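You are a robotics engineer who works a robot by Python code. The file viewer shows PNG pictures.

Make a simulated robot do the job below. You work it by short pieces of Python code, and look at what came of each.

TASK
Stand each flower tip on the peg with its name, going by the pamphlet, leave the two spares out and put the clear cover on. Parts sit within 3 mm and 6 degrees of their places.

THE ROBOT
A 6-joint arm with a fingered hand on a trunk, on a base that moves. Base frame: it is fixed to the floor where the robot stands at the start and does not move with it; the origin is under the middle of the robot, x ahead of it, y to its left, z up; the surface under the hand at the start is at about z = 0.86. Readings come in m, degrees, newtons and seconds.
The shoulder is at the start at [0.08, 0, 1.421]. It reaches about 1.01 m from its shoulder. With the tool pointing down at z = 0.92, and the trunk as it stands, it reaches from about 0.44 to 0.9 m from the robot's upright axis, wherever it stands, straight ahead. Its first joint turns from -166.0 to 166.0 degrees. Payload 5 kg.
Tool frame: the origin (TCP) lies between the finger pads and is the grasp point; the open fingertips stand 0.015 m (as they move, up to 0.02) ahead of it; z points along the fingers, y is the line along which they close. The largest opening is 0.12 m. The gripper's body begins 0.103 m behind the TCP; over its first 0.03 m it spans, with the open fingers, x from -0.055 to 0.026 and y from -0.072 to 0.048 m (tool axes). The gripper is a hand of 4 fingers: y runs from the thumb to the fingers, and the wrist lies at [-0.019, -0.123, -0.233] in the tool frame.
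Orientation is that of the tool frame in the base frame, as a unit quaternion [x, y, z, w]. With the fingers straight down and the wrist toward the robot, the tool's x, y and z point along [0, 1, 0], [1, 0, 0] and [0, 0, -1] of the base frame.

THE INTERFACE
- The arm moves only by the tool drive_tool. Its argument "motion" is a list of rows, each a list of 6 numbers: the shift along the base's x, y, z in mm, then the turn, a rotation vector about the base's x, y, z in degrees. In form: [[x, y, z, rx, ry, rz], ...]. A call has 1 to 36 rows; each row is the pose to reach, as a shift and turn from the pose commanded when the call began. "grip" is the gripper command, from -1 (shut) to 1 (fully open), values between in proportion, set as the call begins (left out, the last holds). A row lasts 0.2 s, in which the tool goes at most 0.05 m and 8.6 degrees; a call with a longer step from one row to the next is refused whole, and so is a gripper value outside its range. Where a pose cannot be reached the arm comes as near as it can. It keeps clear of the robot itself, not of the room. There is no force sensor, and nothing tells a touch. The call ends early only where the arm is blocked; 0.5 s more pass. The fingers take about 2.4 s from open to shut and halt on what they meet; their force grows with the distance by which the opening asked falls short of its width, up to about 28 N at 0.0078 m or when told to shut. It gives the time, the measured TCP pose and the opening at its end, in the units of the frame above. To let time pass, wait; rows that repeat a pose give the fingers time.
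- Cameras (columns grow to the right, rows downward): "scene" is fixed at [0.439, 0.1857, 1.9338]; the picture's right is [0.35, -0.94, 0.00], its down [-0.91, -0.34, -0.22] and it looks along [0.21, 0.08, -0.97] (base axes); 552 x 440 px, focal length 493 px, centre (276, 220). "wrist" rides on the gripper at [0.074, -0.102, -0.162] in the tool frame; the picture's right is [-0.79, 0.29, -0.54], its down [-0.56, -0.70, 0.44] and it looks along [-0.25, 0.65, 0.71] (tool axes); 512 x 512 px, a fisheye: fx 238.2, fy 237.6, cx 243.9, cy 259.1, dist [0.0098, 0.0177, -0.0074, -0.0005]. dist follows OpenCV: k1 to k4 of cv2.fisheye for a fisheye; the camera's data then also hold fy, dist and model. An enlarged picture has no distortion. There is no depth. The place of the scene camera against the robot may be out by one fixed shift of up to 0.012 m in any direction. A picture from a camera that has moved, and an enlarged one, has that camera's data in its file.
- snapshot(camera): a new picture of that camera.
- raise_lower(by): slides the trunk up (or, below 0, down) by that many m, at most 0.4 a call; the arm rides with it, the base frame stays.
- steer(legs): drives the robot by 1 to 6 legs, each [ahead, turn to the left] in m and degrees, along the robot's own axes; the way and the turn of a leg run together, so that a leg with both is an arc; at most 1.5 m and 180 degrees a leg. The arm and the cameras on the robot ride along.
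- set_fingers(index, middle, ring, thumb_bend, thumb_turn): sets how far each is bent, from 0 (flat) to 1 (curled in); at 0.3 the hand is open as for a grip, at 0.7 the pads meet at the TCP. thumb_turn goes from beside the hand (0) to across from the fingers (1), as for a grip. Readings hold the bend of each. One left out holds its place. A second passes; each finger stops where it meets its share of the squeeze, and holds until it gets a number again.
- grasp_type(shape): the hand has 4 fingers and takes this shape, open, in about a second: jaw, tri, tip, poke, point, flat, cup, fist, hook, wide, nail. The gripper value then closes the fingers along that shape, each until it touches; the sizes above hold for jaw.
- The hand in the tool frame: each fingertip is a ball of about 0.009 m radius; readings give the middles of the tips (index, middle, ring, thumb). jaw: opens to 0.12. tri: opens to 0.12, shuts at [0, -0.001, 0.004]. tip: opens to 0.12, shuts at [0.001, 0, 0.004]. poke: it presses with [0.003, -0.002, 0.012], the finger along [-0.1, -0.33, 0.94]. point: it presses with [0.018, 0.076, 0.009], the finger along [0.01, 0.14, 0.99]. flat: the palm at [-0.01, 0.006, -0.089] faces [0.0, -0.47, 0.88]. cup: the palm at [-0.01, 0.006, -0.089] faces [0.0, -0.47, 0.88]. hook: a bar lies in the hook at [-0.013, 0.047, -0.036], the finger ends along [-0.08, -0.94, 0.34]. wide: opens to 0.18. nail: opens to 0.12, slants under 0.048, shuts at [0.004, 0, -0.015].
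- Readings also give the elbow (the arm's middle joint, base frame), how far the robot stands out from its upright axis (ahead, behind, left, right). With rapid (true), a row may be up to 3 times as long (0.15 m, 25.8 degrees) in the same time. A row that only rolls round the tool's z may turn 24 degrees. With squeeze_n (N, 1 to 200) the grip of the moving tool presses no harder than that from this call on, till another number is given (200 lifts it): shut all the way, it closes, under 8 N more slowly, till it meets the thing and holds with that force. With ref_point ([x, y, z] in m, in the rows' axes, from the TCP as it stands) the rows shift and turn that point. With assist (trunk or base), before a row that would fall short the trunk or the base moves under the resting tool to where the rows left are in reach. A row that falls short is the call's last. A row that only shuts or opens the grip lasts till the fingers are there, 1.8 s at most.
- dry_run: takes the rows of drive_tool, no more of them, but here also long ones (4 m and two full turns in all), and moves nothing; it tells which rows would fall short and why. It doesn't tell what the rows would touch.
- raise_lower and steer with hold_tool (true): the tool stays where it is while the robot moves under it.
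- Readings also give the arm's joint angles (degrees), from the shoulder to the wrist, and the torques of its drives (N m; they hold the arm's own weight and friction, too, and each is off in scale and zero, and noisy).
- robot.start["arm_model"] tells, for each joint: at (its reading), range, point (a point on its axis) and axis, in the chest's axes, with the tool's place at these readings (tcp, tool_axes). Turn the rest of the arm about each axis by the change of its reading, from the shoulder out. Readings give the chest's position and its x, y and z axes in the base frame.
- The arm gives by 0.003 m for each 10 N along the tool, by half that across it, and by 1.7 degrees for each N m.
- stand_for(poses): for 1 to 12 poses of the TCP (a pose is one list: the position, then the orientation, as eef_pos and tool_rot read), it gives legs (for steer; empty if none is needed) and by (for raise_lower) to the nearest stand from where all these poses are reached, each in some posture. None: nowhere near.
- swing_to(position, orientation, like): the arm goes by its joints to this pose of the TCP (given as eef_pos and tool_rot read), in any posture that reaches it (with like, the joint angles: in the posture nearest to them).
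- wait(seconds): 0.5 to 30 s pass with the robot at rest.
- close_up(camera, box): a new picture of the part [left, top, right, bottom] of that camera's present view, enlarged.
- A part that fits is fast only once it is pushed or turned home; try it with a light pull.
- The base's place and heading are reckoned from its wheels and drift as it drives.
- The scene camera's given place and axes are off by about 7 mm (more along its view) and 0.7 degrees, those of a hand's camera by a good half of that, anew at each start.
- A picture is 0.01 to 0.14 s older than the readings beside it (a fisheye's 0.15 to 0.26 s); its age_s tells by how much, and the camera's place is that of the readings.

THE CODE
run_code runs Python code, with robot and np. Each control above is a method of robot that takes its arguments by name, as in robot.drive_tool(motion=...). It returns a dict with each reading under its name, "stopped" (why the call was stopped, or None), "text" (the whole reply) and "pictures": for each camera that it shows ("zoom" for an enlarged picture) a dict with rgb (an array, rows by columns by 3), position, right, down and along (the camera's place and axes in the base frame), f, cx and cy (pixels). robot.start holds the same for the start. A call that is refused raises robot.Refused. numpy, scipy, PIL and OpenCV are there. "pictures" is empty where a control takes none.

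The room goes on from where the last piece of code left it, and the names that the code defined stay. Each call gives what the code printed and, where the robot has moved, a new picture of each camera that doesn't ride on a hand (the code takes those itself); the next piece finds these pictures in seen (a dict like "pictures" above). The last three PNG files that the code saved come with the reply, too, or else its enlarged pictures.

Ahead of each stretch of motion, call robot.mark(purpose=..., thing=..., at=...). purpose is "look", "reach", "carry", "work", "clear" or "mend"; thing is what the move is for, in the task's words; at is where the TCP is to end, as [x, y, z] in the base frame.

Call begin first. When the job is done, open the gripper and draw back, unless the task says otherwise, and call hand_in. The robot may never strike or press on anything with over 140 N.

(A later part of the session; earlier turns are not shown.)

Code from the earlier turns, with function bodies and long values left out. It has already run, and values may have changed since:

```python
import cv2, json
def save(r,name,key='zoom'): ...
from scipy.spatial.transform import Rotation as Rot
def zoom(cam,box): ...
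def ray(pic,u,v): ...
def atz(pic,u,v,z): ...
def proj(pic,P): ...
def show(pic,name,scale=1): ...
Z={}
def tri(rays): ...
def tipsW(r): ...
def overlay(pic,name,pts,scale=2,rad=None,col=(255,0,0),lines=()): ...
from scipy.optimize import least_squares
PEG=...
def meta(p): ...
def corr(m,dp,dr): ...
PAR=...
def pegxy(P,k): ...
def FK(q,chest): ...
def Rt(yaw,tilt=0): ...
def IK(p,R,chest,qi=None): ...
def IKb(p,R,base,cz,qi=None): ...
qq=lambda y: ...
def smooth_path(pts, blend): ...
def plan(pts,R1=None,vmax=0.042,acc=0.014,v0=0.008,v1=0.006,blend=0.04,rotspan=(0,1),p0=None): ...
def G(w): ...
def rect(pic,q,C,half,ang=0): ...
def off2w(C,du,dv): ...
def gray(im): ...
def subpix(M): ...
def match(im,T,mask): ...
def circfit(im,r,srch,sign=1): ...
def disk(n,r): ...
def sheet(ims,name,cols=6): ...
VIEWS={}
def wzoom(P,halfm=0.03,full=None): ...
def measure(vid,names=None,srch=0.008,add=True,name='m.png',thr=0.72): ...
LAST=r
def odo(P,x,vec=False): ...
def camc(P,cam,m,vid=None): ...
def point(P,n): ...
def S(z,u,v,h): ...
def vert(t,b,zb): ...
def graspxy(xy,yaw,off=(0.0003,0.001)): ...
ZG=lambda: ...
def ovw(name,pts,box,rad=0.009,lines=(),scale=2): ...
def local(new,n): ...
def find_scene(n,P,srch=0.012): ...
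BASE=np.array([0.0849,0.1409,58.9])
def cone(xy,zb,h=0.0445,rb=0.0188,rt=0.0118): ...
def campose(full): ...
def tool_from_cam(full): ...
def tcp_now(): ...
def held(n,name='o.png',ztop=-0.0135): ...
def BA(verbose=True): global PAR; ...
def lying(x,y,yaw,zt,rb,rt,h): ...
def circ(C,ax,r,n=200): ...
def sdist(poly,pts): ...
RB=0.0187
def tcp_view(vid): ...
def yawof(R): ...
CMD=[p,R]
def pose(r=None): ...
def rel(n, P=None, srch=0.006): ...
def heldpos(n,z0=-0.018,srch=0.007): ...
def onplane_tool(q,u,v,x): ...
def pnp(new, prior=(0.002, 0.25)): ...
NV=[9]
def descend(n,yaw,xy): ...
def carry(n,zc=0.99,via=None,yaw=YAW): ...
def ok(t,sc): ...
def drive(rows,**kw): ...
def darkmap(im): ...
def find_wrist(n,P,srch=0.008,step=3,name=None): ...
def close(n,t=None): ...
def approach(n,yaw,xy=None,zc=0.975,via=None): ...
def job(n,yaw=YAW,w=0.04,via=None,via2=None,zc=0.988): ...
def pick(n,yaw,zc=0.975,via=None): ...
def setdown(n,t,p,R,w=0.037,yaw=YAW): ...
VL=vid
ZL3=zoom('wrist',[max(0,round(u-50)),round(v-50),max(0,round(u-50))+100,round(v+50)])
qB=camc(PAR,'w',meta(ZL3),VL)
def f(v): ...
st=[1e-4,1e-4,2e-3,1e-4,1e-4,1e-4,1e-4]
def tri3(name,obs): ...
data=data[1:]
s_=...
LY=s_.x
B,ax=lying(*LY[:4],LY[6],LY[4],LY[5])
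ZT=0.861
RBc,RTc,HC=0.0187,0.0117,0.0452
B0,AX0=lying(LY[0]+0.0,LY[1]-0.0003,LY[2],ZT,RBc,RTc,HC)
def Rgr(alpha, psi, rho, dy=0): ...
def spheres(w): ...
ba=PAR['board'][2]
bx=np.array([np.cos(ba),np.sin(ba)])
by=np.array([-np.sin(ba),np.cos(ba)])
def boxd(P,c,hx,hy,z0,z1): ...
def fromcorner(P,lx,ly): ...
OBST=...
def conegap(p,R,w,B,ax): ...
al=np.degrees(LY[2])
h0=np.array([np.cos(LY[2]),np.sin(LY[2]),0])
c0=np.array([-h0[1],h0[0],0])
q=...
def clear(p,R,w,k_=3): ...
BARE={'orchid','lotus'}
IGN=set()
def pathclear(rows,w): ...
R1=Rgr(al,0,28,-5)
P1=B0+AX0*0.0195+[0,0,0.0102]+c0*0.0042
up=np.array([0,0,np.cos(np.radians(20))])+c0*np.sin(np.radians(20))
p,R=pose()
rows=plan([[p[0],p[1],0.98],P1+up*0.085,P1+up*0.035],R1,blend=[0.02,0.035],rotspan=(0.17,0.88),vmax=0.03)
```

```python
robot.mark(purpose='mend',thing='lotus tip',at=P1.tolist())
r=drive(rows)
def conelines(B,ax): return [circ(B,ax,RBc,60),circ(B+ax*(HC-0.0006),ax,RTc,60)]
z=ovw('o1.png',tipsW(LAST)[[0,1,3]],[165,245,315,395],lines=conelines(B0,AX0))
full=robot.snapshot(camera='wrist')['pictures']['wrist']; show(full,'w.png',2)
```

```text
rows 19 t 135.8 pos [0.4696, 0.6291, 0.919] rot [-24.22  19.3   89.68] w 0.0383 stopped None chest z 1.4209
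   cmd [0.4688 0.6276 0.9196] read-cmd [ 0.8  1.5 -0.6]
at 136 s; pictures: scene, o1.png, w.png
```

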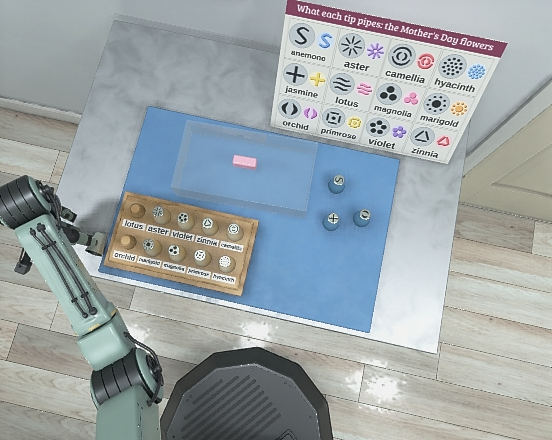

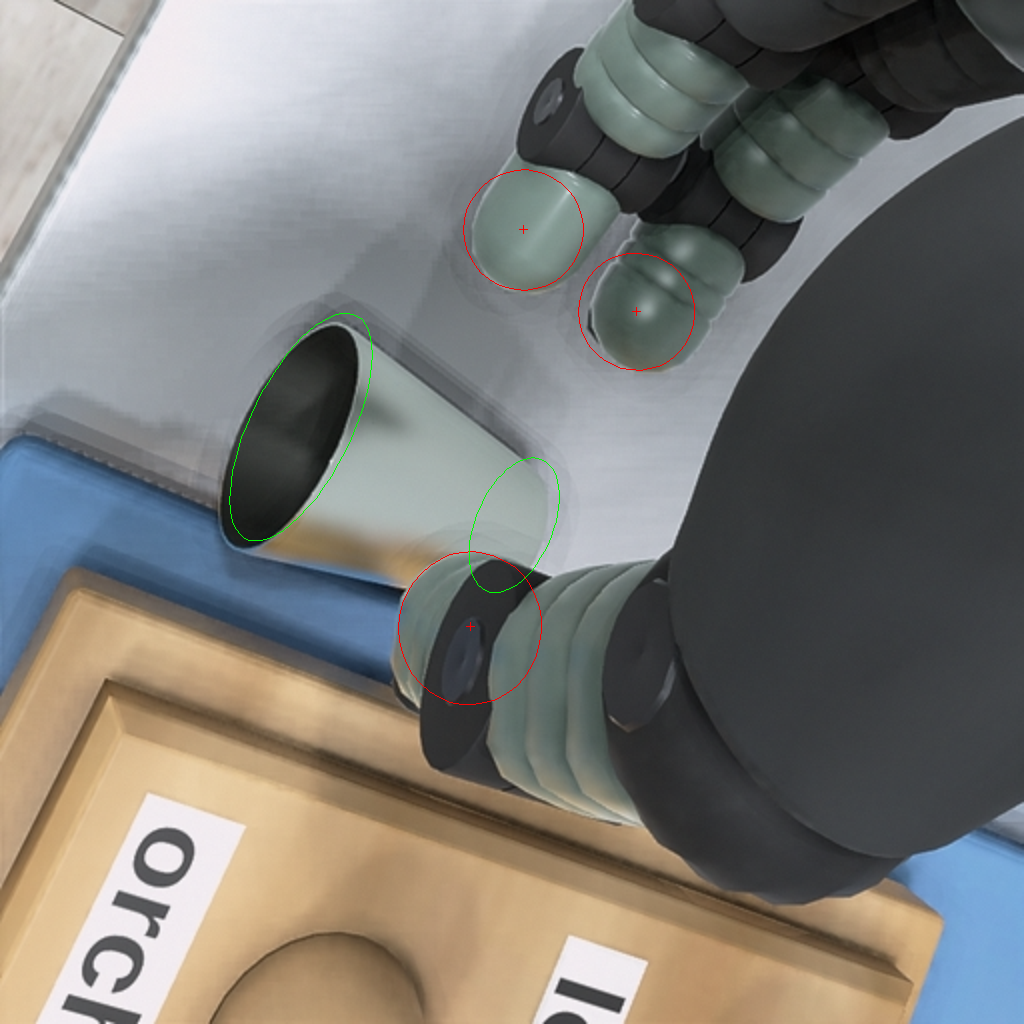

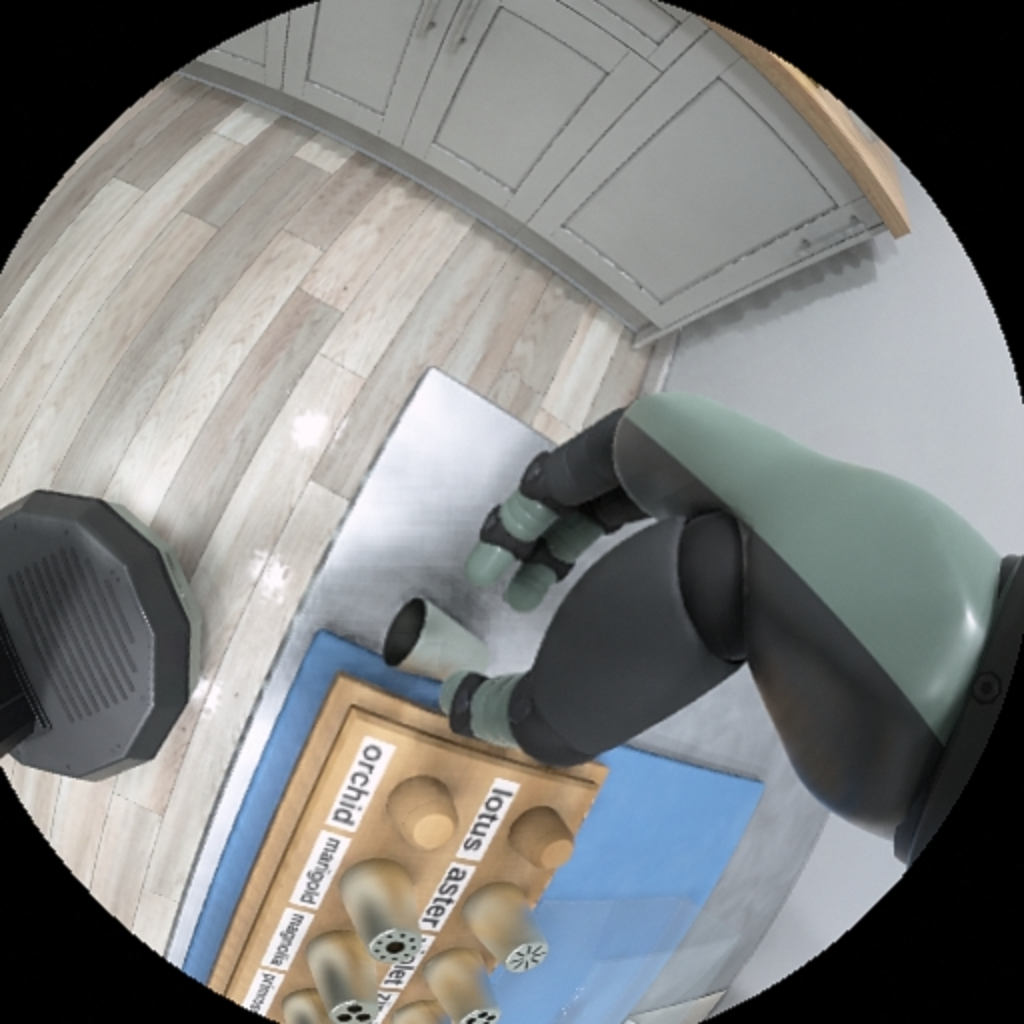

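```python
vid=NV[0]; NV[0]+=1; new=measure(vid,name=None,srch=0.006); VM=vid; sd=BA(False); print({k:PAR[k].round(4) for k in('ztop','zmat','zpeg','zlab','board','w_p','w_r')})
p,R=tcp_view(VM); print('true-cmd',((p-CMD[0])*1000).round(1),np.degrees((R*CMD[1].inv()).as_rotvec()).round(2))
ZL4=zoom('wrist',[180,285,260,365]); show(ZL4,'b.png',2)
```

```text
L_lotus(-1.0,-1.9;0.96) L_aster(-1.0,-1.7;0.97) L_orchid(-0.8,-1.6;0.95) L_marigold(-0.9,-1.3;0.93) L_magnolia(-0.9,-1.1;0.95) L_primrose(-1.0,-0.9;0.94) p_lotus(-1.2,-2.2;0.72) p_orchid(-1.4,-1.7;0.80) 
{'ztop': array([0.9181]), 'zmat': array([0.8741]), 'zpeg': array([0.9236]), 'zlab': array([0.8996]), 'board': array([0.5505, 0.4398, 0.1518, 0.0699, 0.054 ]), 'w_p': array([-0.0001, -0.0051,  0.0095]), 'w_r': array([-0.0015, -0.008 , -0.001 ])}
true-cmd [1.2 2.  1.8] [ 0.15 -0.27  0.08]
at 136 s; pictures: b.png
```

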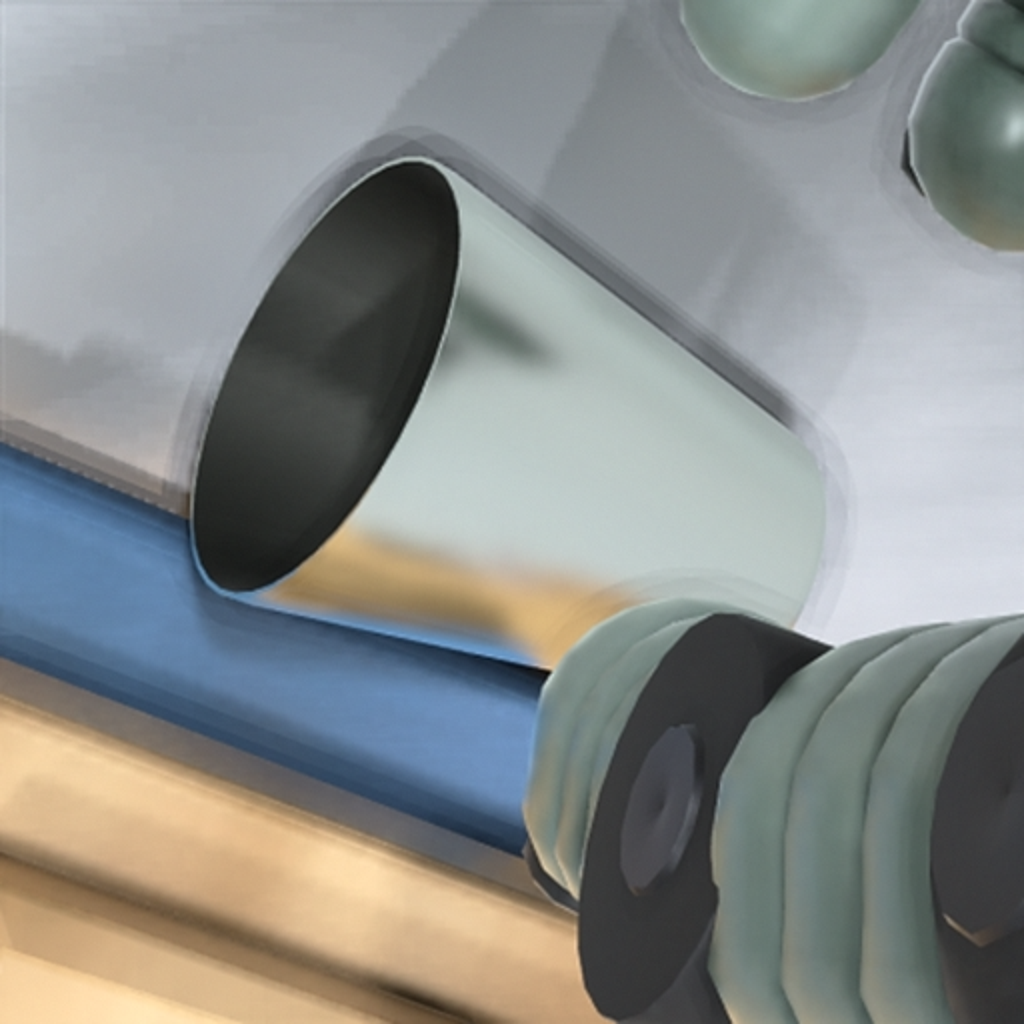

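```python
qB=camc(PAR,'w',meta(ZL3),VL); qC=camc(PAR,'s',meta(Z['ly'])); qD=camc(PAR,'w',meta(ZL4),VM)
data=[(qB,)+data[0][1:],(qC,)+data[1][1:],(qD,np.array([(415,158),(459,225),(440,352),(385,468),(310,558),(240,594),(192,520),(212,408),(265,292),(340,198)])/2,np.array([(500,207),(640,313),(780,420),(826,510),(810,595),(330,617),(440,643),(530,665)])/2,0.8)]
s_=least_squares(f,LY,x_scale=[.001,.001,.02,.001,.001,.001,.001],jac=lambda v:np.array([(f(v+np.eye(7)[i]*d)-f(v-np.eye(7)[i]*d))/(2*d) for i,d in enumerate(st)]).T)
print(s_.x.round(4),np.degrees(s_.x[2]),s_.fun.round(1)); LY=s_.x
B,ax=lying(*LY[:4],LY[6],LY[4],LY[5]); print(B,ax)
qO=camc(PAR,'w',meta(z),VM)
for nm,o in {'ledge FL':[(qB,577,899),(camc(PAR,'s',meta(Z['I'])),101,597),(qO,76,583)],'step FL':[(qB,726,854),(camc(PAR,'s',meta(Z['I'])),152,554),(qO,106,680)],'mat FL':[(qB,346,1000),(camc(PAR,'s',meta(Z['I'])),44,676),(qO,16,443)]}.items(): tri3(nm,o)
qF=camc(PAR,'w',meta(VIEWS[VM]),VM); qs=camc(PAR,'s',meta(robot.start['pictures']['scene']))
tri3('table FL',[(qF,432,366),(qs,67,524)]);
```

```text
[0.4515 0.6086 0.1183 0.8604 0.012  0.0451 0.0187] 6.778239951057753 [ 0.5 -0.   1.5  2.1  1.5  1.  -0.8  1.4  0.   0.6  0.4  0.1  0.6  0.2
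  0.6  1.5 -1.   1.   1.4  0.  -0.9 -3.8 -2.  -0.1 -0.3 -2.5 -1.3 -2.1
  0.   0.3 -0.2 -1.4 -0.5  0.3  0.7  0.   0.8  1.3 -0.5 -0.7  0.  -0.1
  0.1 -0.  -0.   0.7 -0.9 -0.9 -0.5  1.  -0.4 -0.7 -1.2 -1.9]
[0.45153817 0.60859732 0.87886817] [ 0.98227048  0.11675032 -0.14667677]
ledge FL [0.4363 0.5755 0.8858] [0.0004 0.0005 0.0003]
step FL [0.4463 0.5678 0.8922] [0.0007 0.0008 0.0003]
mat FL [0.4198 0.5852 0.8696] [0.0004 0.0002 0.0004]
table FL [0.3847 0.751  0.8182] [0.0002 0.0002]
at 136 s; pictures: none, as the robot has not moved
```

```python
ZT=0.8605; B0,AX0=B.copy(),ax.copy(); RTc=0.0119
OBST['table']=OBST['table'][:3]+(ZT-0.03,ZT)
P1=B0+AX0*0.0195+[0,0,0.0102]+c0*0.0042
print(conegap(P1,R1,0.0265,B0,AX0),conegap(P1+[0,0,0.0012],R1,0.038,B0,AX0),clear(P1+[0,0,0.0012],R1,0.038))
ERR=np.array([0.0012,0.0016,0.0009])
tgt=P1+[0,0,0.0012]-ERR
r=drive(plan([tgt+up*0.015,tgt],R1,blend=0.005,vmax=0.010,v0=0.006,v1=0.003,acc=0.005))
vid=NV[0]; NV[0]+=1; new=measure(vid,add=False,name=None,srch=0.006); p,R=pnp(new)
print(conegap(p,R.as_matrix(),0.038,B0,AX0),clear(p,R.as_matrix(),0.038),r['fingertips'])
z=ovw('o1.png',tipsW(LAST)[[0,1,3]],[175,245,325,395],lines=conelines(B0,AX0))
show(zoom('scene',[55,210,147,283]),'a.png',2)
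```

```text
{'itip': (np.float64(-3.0), 11, -15), 'mtip': (np.float64(-2.2), 33, -5), 'ttip': (np.float64(-1.6), 15, 45)} {'itip': (np.float64(2.3), 12, -15), 'mtip': (np.float64(3.0), 34, -7), 'ttip': (np.float64(4.4), 14, 43)} [(-0.8, 'ttip', 'ledge'), (0.0, 'itip', 'table'), (0.9, 'mtip', 'table')]
rows 5 t 137.2 pos [0.4699, 0.6142, 0.8879] rot [-24.22  19.31  89.79] w 0.0383 stopped None chest z 1.4209
   cmd [0.469  0.6134 0.8865] read-cmd [0.9 0.8 1.4]
L_lotus(0.0,0.7;0.96) L_aster(0.2,0.7;0.97) L_orchid(0.0,0.6;0.96) L_marigold(0.1,0.5;0.94) L_magnolia(0.4,0.3;0.94) p_lotus(0.5,0.4;0.60) p_orchid(-0.3,0.6;0.75) 
pnp [0.4701 0.6135 0.8872] minus cmd [1.1 0.1 0.7] [-24.11  19.52  89.82] n 7 cost 2.6
{'itip': (np.float64(0.9), 11, -16), 'mtip': (np.float64(1.6), 33, -8), 'ttip': (np.float64(5.3), 14, 41)} [(-1.9, 'ttip', 'ledge'), (-0.1, 'itip', 'table'), (0.8, 'mtip', 'table')] [[0.0122, 0.0276, 0.004], [-0.0108, 0.0277, 0.0054], [-0.0325, -0.0087, -0.066], [-0.0002, -0.0293, 0.0032]]
at 137 s; pictures: scene, o1.png, a.png
```

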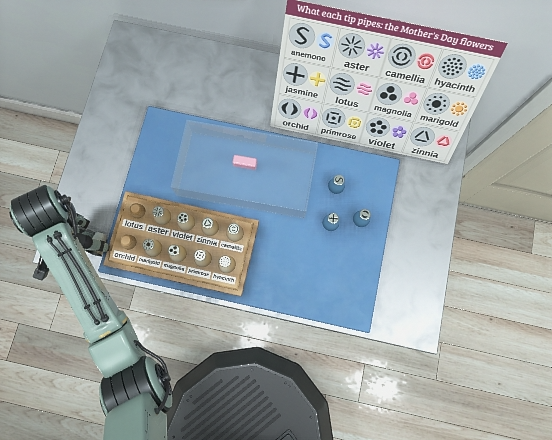

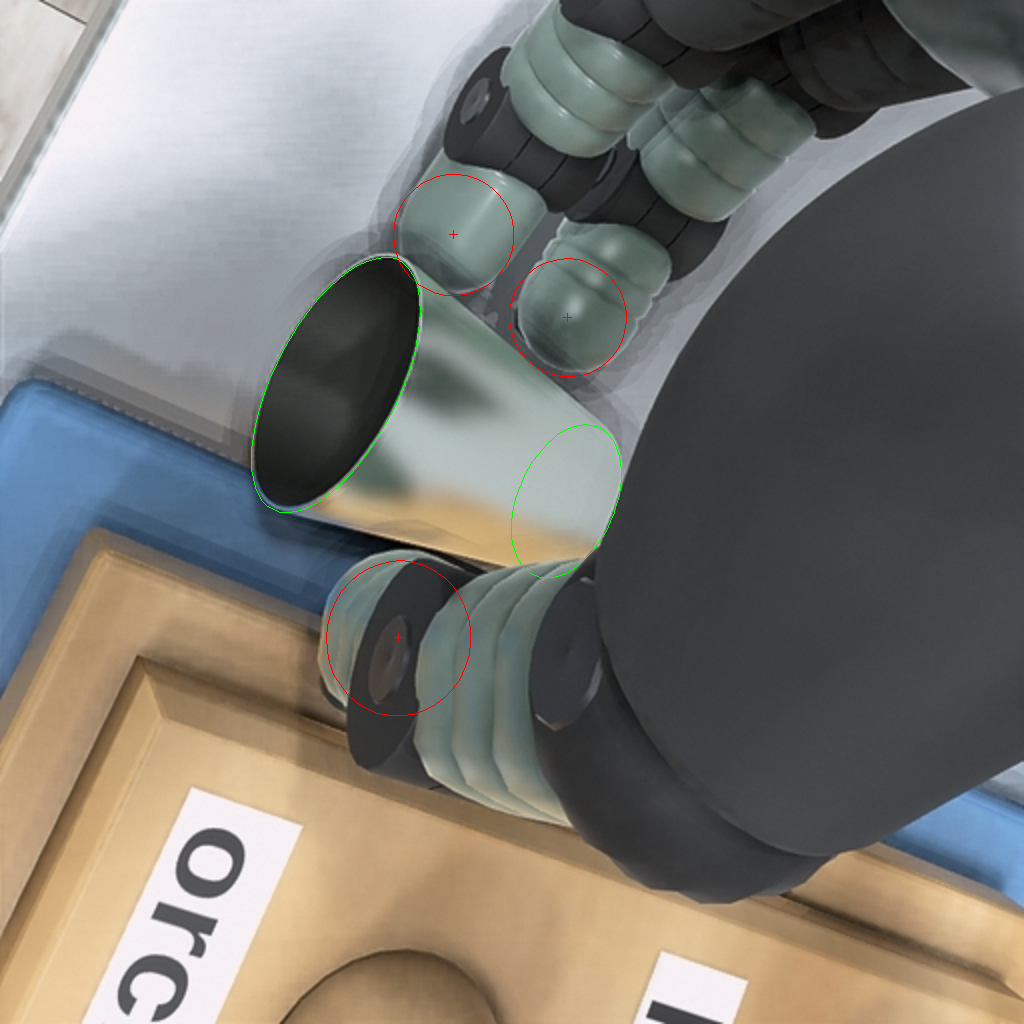

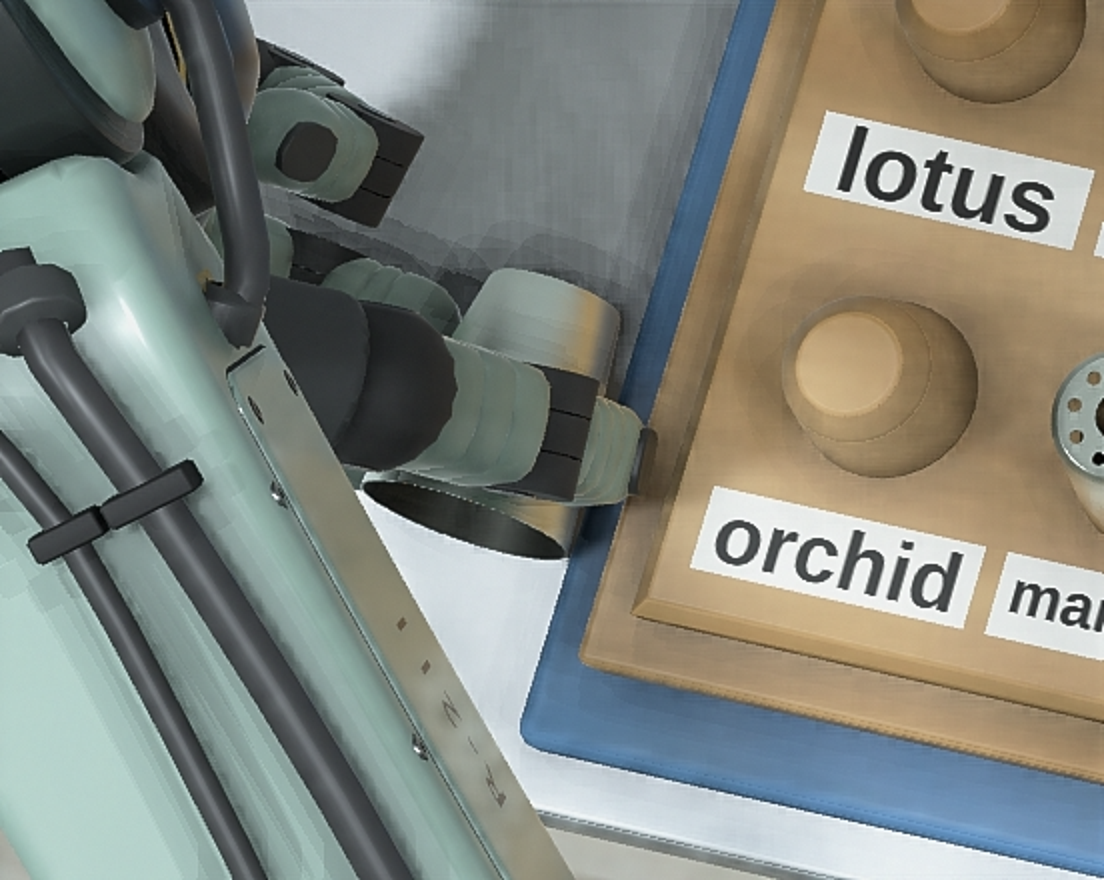

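```python
d=(c0*0.0016+np.array([0,0,-0.0012]))*1000
r=drive([[*(d*0.5),0,0,0]]+[[*d,0,0,0]]*4,grip=G(0.0262),squeeze_n=7); print(r['fingertips'])
z=ovw('o1.png',tipsW(LAST)[[0,1,3]],[175,245,325,395],lines=conelines(B0,AX0))
```

```text
rows 5 t 138.7 pos [0.4682, 0.6152, 0.8862] rot [-24.22  19.3   89.68] w 0.0281 stopped None chest z 1.4209
   cmd [0.4688 0.615  0.8853] read-cmd [-0.6  0.2  0.9]
[[0.0109, 0.0233, 0.0051], [-0.0112, 0.021, 0.0053], [-0.0329, -0.0079, -0.0731], [-0.0001, -0.022, 0.0031]]
at 139 s; pictures: scene, o1.png
```

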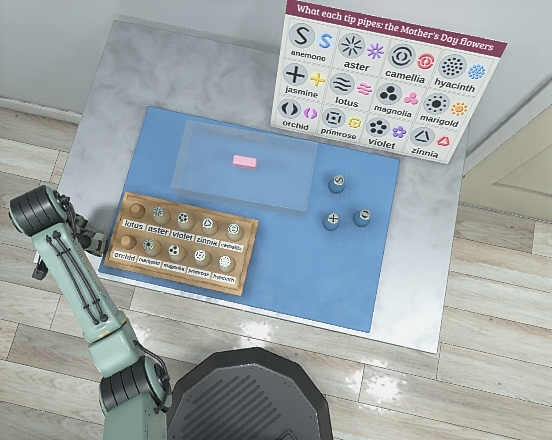

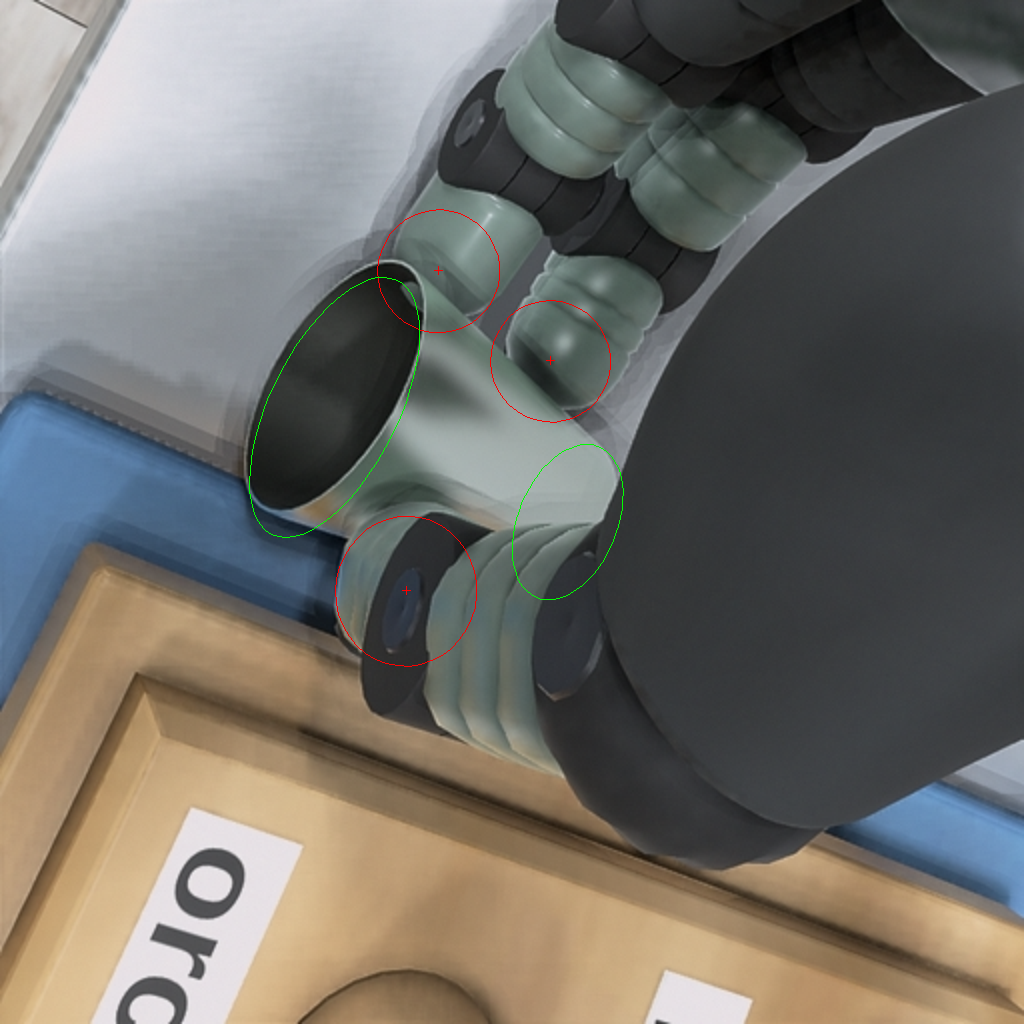

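```python
def rowsof(ds): return [[*(np.array(d)*1000).round(2),0,0,0] for d in ds]
r=drive(rowsof([c0*0.001+[0,0,0.002],c0*0.005+[0,0,0.004],c0*0.012+[0,0,0.0045],c0*0.018+[0,0,0.0045]])); print(r['fingertips'])
z=ovw('o1.png',[],[175,245,325,395])
```

```text
rows 4 t 140.0 pos [0.4676, 0.6348, 0.8923] rot [-24.33  19.41  89.77] w 0.0247 stopped None chest z 1.4209
   cmd [0.4667 0.6329 0.8898] read-cmd [0.9 1.9 2.5]
[[0.0098, 0.0213, 0.0044], [-0.0114, 0.022, 0.005], [-0.033, -0.0077, -0.0651], [-0.0018, -0.0256, 0.0037]]
at 140 s; pictures: scene, o1.png
```

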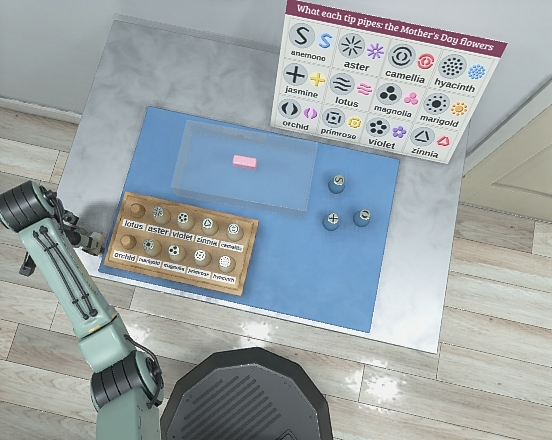

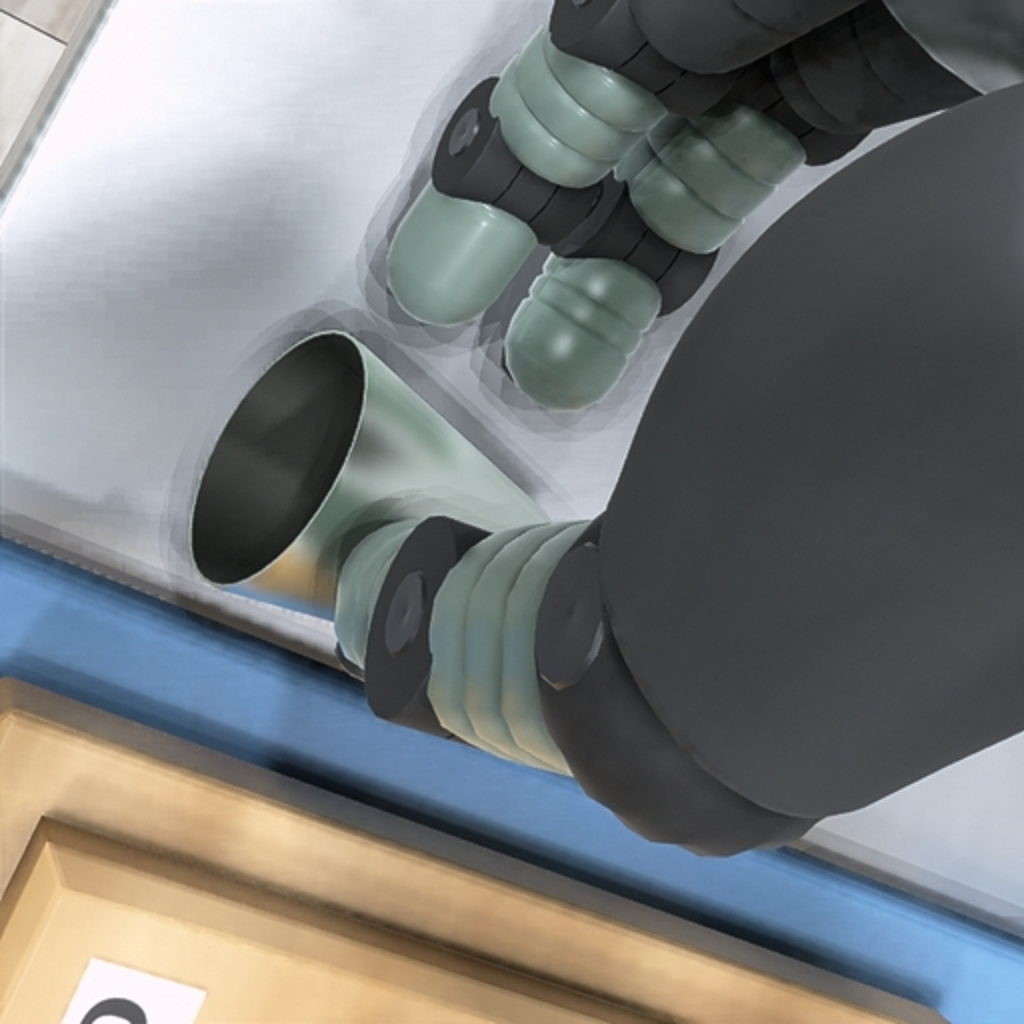

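```python
vid=NV[0]; NV[0]+=1; new=measure(vid,add=True,name=None,srch=0.006); p,R=pnp(new); VN=vid
ZL5=zoom('wrist',[185,275,275,365]); show(ZL5,'b.png',2)
Z['ly2']=zoom('scene',[55,210,147,283]); show(Z['ly2'],'a.png',2)
```

```text
L_lotus(-0.6,-0.5;0.96) L_aster(-0.6,-0.3;0.96) L_orchid(-0.4,-0.5;0.95) L_marigold(-0.3,-0.4;0.95) L_magnolia(-0.3,-0.3;0.93) p_lotus(-0.5,-0.9;0.63) p_orchid(-0.8,-0.6;0.75) 
pnp [0.4678 0.6352 0.8907] minus cmd [1.  2.3 0.9] [-24.24  19.57  89.79] n 7 cost 2.4
at 140 s; pictures: b.png, a.png
```

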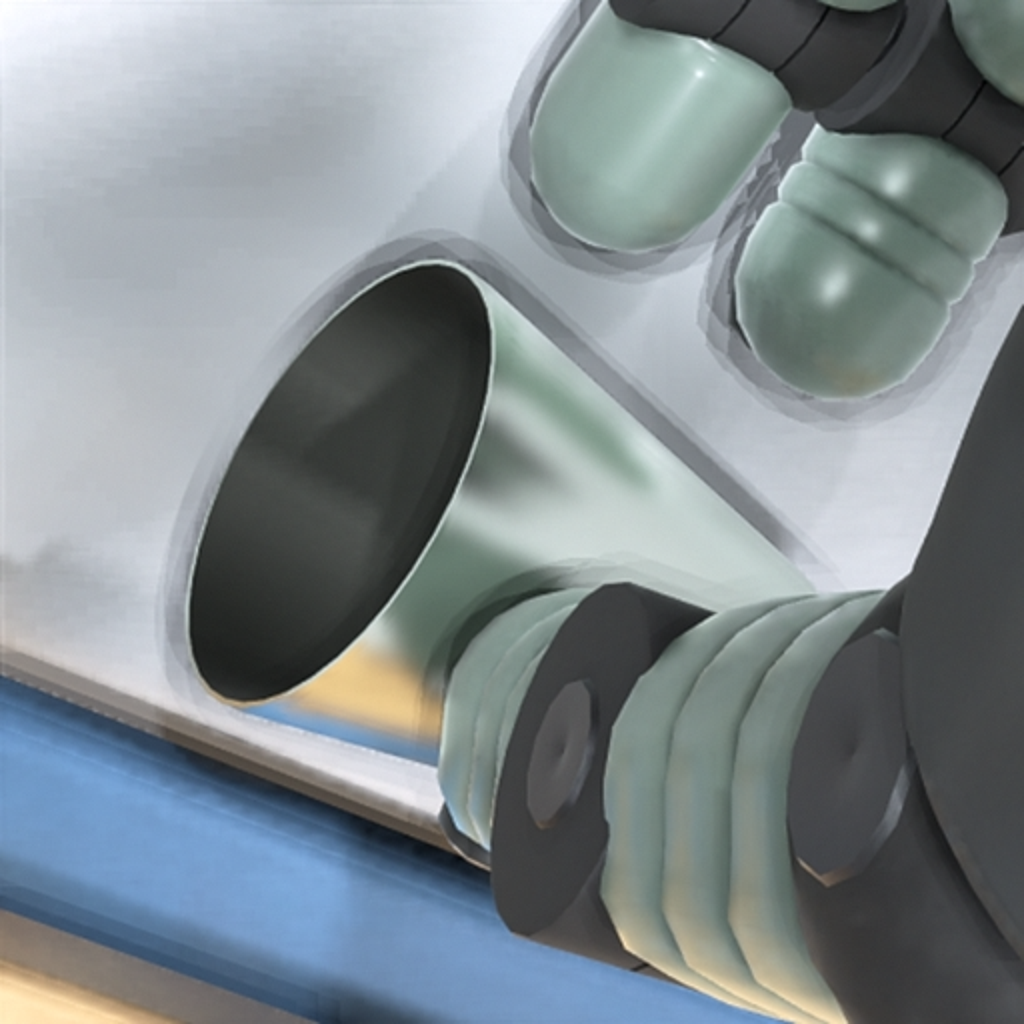

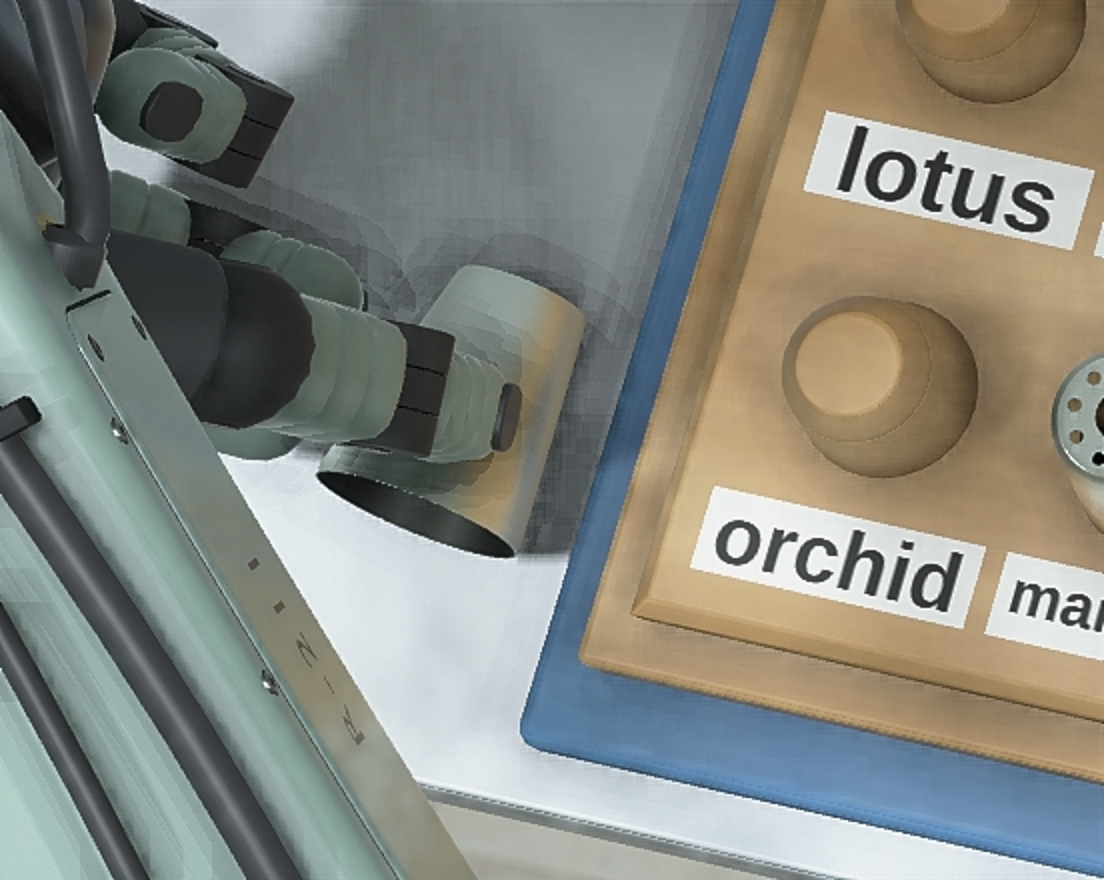

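```python
def fitcone(data_,v0):
    def f(v):
        B,ax=lying(v[0],v[1],v[2],ZT,RBc,RTc,HC); r=[]
        for q,ri,si,w in data_:
            c1=proj(q,circ(B,ax,RBc)); c2=proj(q,circ(B+ax*(HC-0.0006),ax,RTc)); hull=cv2.convexHull(np.r_[c1,c2].astype(np.float32))[:,0]
            r+=[w*sdist(c1,np.array(ri)/2),w*sdist(hull,np.array(si)/2)]
        return np.concatenate(r)
    st=[1e-4,1e-4,2e-3]
    s=least_squares(f,v0,x_scale=[.001,.001,.02],jac=lambda v:np.array([(f(v+np.eye(3)[i]*d)-f(v-np.eye(3)[i]*d))/(2*d) for i,d in enumerate(st)]).T)
    print('cone',s.x.round(4),round(np.degrees(s.x[2]),1),'rms',np.sqrt(np.mean(s.fun**2)).round(2)); return s.x,*lying(*s.x,ZT,RBc,RTc,HC)
v1,B1,AX1=fitcone([(camc(PAR,'w',meta(ZL5),VN),[(440,262),(492,340),(468,470),(400,590),(320,670),(245,703),(189,610),(215,495),(280,375),(360,296)],[(540,335),(680,467),(800,578),(300,722),(420,760)],0.8),
 (camc(PAR,'s',meta(Z['ly2'])),[(317,474),(360,474),(430,496),(490,528),(515,553),(470,551),(400,527),(345,497)],[(430,312),(470,265),(530,278),(580,308),(570,375),(545,460),(525,525)],1.5)],[0.451,0.618,0.06])
print(conegap(p,R.as_matrix(),0.0262,B1,AX1))
al1=np.degrees(v1[2]); apex=B1+AX1*HC*RBc/(RBc-RTc); print(apex)
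def coneat(a):
    h=np.array([np.cos(np.radians(a)),np.sin(np.radians(a)),0]); L=np.linalg.norm((apex-B1)[:2]); return lying(*(apex-h*L)[:2],np.radians(a),ZT,RBc,RTc,HC)+(h,np.array([-h[1],h[0],0]))
def thumbpose(a,s,elev,gap,R,w):
    B,ax,h,c=coneat(a); upv=np.cross(ax,c); rr=RBc+(RTc-RBc)*s/HC; D=rr+(0.0103+gap)/0.988
    T=B+ax*s+D*(-c*np.cos(np.radians(elev))+upv*np.sin(np.radians(elev))); return T-R@spheres(w)['ttip'][0],B,ax
W=0.046; KEY=[]
for a,s,elev,gap,psi,rho in [(al1,0.016,75,0.004,3,26),(al1,0.017,50,0.004,6,20),(al1,0.018,27,0.003,9,14),(al1-2,0.018,25,0,10,13),(al1-8,0.018,22,0,12,11),(al1-14,0.018,10,0,14,5),(al1-20,0.018,3,0,16,1),(al1-24,0.018,0,0,16,0)]:
    R_=Rgr(a,psi,rho,-6); P_,B_,ax_=thumbpose(a,s,elev,gap,R_,W); KEY.append((P_,R_)); q,e=IKb(P_,R_,BASE,1.42)
    print(round(a),P_.round(4),{k:(float(v[0]),)+v[1:] for k,v in conegap(P_,R_,W,B_,ax_).items()},clear(P_,R_,W),q[[3,4,5]].round(0))
```

```text
cone [0.4494 0.6174 0.045 ] 2.6 rms 0.84
{'itip': (np.float64(7.7), 9, -3), 'mtip': (np.float64(10.9), 31, 4), 'ttip': (np.float64(-3.7), 16, 75)}
[0.5722164 0.6229253 0.8605   ]
3 [0.4722 0.6413 0.8941] {'itip': (24.8, 16, -1), 'mtip': (25.6, 38, 3), 'ttip': (4.0, 16, 73)} [(6.1, 'mtip', 'table'), (6.1, 'itip', 'table'), (10.0, 'mdip', 'table')] [  82.    7. -101.]
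3 [0.4729 0.6306 0.8909] {'itip': (16.1, 16, -1), 'mtip': (16.5, 38, 2), 'ttip': (4.0, 17, 49)} [(4.9, 'mtip', 'table'), (6.3, 'itip', 'table'), (8.5, 'ttip', 'ledge')] [ 85.  13. -99.]
3 [0.4728 0.6247 0.8839] {'itip': (12.0, 16, -6), 'mtip': (12.2, 38, -6), 'ttip': (3.0, 18, 27)} [(-0.1, 'ttip', 'ledge'), (0.2, 'mtip', 'table'), (3.0, 'itip', 'table')] [ 87.  20. -97.]
1 [0.4726 0.6306 0.8822] {'itip': (14.6, 16, -7), 'mtip': (14.8, 38, -7), 'ttip': (-0.0, 18, 25)} [(-1.2, 'mtip', 'table'), (2.0, 'itip', 'table'), (3.1, 'ttip', 'mat')] [ 86.  21. -95.]
-5 [0.4738 0.6405 0.882 ] {'itip': (14.4, 15, -5), 'mtip': (14.7, 37, -7), 'ttip': (-0.0, 18, 22)} [(-0.9, 'mtip', 'table'), (3.2, 'itip', 'table'), (6.2, 'mdip', 'table')] [ 86.  22. -93.]
-11 [0.4752 0.6496 0.88  ] {'itip': (13.7, 14, -3), 'mtip': (14.3, 36, -6), 'ttip': (-0.0, 18, 10)} [(-0.2, 'mtip', 'table'), (5.0, 'itip', 'table'), (8.0, 'mdip', 'table')] [ 88.  26. -86.]
-17 [0.478  0.6594 0.879 ] {'itip': (13.4, 13, -1), 'mtip': (14.4, 36, -5), 'ttip': (0.0, 18, 3)} [(0.4, 'mtip', 'table'), (6.6, 'itip', 'table'), (6.9, 'ttip', 'table')] [ 89.  27. -81.]
-21 [0.4806 0.6659 0.8782] {'itip': (13.4, 13, -1), 'mtip': (14.5, 35, -6), 'ttip': (0.0, 18, 0)} [(0.2, 'mtip', 'table'), (5.5, 'ttip', 'table'), (6.3, 'itip', 'table')] [ 90.  26. -78.]
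at 140 s; pictures: none, as the robot has not moved
```

```python
W=0.042; KEY=[]
for a,s,elev,gap,psi,rho in [(al1,0.016,62,0.005,3,22),(al1,0.0165,42,0.004,5,16),(al1,0.0165,27,0.0025,7,10),(al1-2,0.0165,25,0,8,8),(al1-8,0.0165,22,0,9,7),(al1-14,0.0165,11,0,11,2),(al1-20,0.0165,4,0,13,-1),(al1-24,0.0165,1,0,14,-2)]:
    R_=Rgr(a,psi,rho,-6); P_,B_,ax_=thumbpose(a,s,elev,gap,R_,W); KEY.append((P_,R_))
    print(round(a),P_.round(4),{k:(float(v[0]),)+v[1:] for k,v in conegap(P_,R_,W,B_,ax_).items()},clear(P_,R_,W))
r=drive([[0,0,3,0,0,0],[0,0,6.5,0,0,0]])
z=ovw('o1.png',[],[175,245,325,395],lines=conelines(B1,AX1))
zs=zoom('scene',[55,210,147,283]); q=camc(PAR,'s',meta(zs)); q['rgb']=zs['rgb']; overlay(q,'a.png',[],lines=conelines(B1,AX1))
```

```text
3 [0.4721 0.6333 0.8954] {'itip': (16.2, 15, 4), 'mtip': (17.2, 37, 9), 'ttip': (5.0, 16, 61)} [(10.0, 'mtip', 'table'), (10.2, 'itip', 'table'), (14.8, 'mdip', 'table')]
3 [0.4719 0.6261 0.8909] {'itip': (10.5, 14, 3), 'mtip': (11.2, 36, 7), 'ttip': (4.0, 17, 41)} [(4.6, 'ttip', 'ledge'), (7.7, 'mtip', 'table'), (8.9, 'itip', 'table')]
3 [0.4711 0.6233 0.8868] {'itip': (8.7, 13, 2), 'mtip': (9.4, 35, 4), 'ttip': (2.5, 17, 27)} [(0.3, 'ttip', 'ledge'), (5.0, 'ttip', 'mat'), (5.1, 'tip_', 'step')]
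1 [0.4709 0.6287 0.8859] {'itip': (10.9, 13, 2), 'mtip': (11.5, 35, 3), 'ttip': (-0.0, 17, 25)} [(3.4, 'ttip', 'mat'), (5.7, 'mtip', 'table'), (5.9, 'ttip', 'ledge')]
-5 [0.4718 0.6388 0.8851] {'itip': (10.5, 13, 2), 'mtip': (11.1, 35, 2), 'ttip': (0.0, 16, 22)} [(5.2, 'mtip', 'table'), (8.0, 'ttip', 'mat'), (8.4, 'itip', 'table')]
-11 [0.4731 0.6479 0.8828] {'itip': (9.4, 12, 3), 'mtip': (10.3, 34, 1), 'ttip': (0.0, 17, 11)} [(4.9, 'mtip', 'table'), (9.1, 'itip', 'table'), (10.8, 'ttip', 'table')]
-17 [0.4757 0.6577 0.8811] {'itip': (9.0, 11, 3), 'mtip': (10.0, 34, 0), 'ttip': (-0.0, 17, 4)} [(4.3, 'mtip', 'table'), (7.6, 'ttip', 'table'), (9.3, 'itip', 'table')]
-21 [0.4782 0.6643 0.8802] {'itip': (8.9, 11, 3), 'mtip': (10.0, 33, -1), 'ttip': (-0.0, 16, 1)} [(3.6, 'mtip', 'table'), (6.2, 'ttip', 'table'), (9.1, 'itip', 'table')]
rows 2 t 140.9 pos [0.4664, 0.6339, 0.8969] rot [-24.33  19.41  89.66] w 0.0253 stopped None chest z 1.4209
   cmd [0.4667 0.6329 0.8963] read-cmd [-0.3  1.   0.6]
at 141 s; pictures: scene, o1.png, a.png
```

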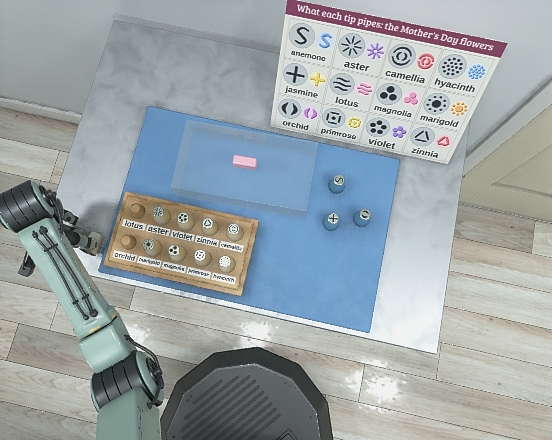

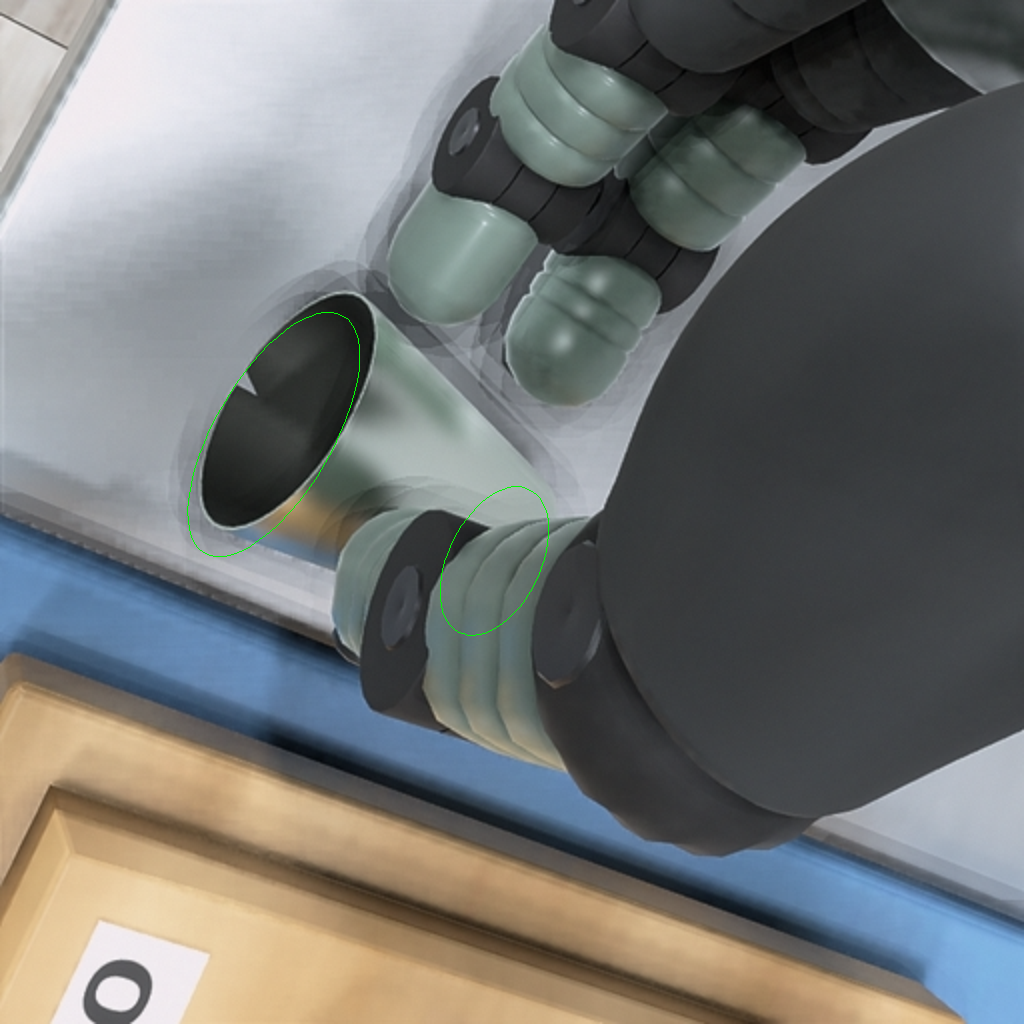

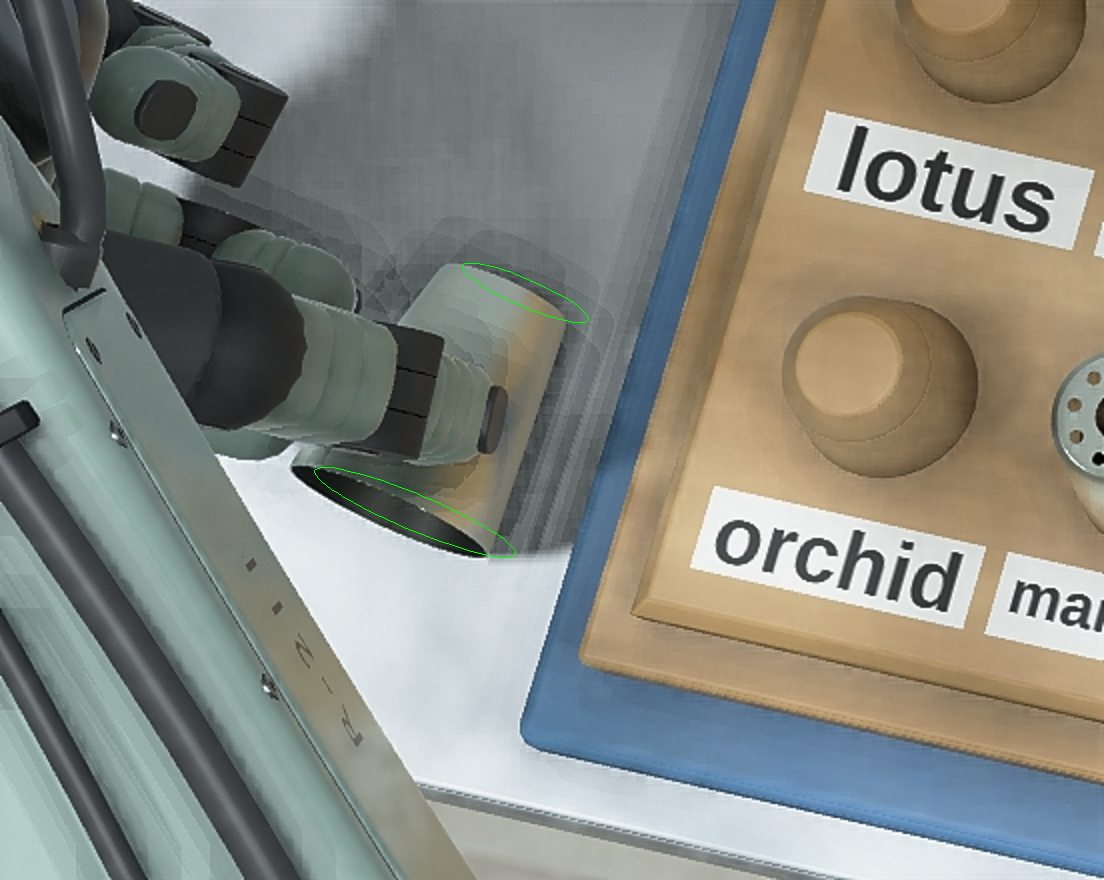

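```python
from scipy.spatial.transform import Slerp
zs=zoom('scene',[55,210,147,283]); q=camc(PAR,'s',meta(zs)); q['rgb']=zs['rgb']; Bc,axc,_,_=coneat(al1-2); overlay(q,'a0.png',[],lines=conelines(Bc,axc))
def keyrows(keys,counts):
    p,R=pose(); Ps=[p]+[k[0] for k in keys]; Rs=Rot.concatenate([R]+[Rot.from_matrix(k[1]) for k in keys]); T=np.r_[0,np.cumsum(counts)]
    ts=np.arange(1,int(T[-1])+1); X=np.array([np.interp(ts,T,np.array(Ps)[:,i]) for i in range(3)]).T; RR=Slerp(T,Rs)(ts)
    return np.c_[(X-p)*1000,np.degrees((RR*R.inv()).as_rotvec())].round(2).tolist()
ERR=np.array([0.001,0.0012,0.0007])
K=[(P_-ERR+(np.array([0,0.002,0]) if i<3 else 0),R_) for i,(P_,R_) in enumerate(KEY)]
rows=keyrows(K,[2,2,2,2,3,3,3,4])
r=drive(rows,grip=G(W))
Bf,axf,_,_=coneat(al1-24)
z=ovw('o1.png',[],[175,245,325,395],lines=conelines(Bf,axf))
zs=zoom('scene',[45,205,137,278]); q=camc(PAR,'s',meta(zs)); q['rgb']=zs['rgb']; overlay(q,'a.png',[],lines=conelines(Bf,axf))
```

```text
rows 21 t 145.8 pos [0.4789, 0.6651, 0.8803] rot [13.07  6.92 62.63] w 0.0392 stopped None chest z 1.4209
   cmd [0.4772 0.6631 0.8795] read-cmd [1.7 2.  0.8]
at 147 s; pictures: scene, a0.png, o1.png, a.png
```

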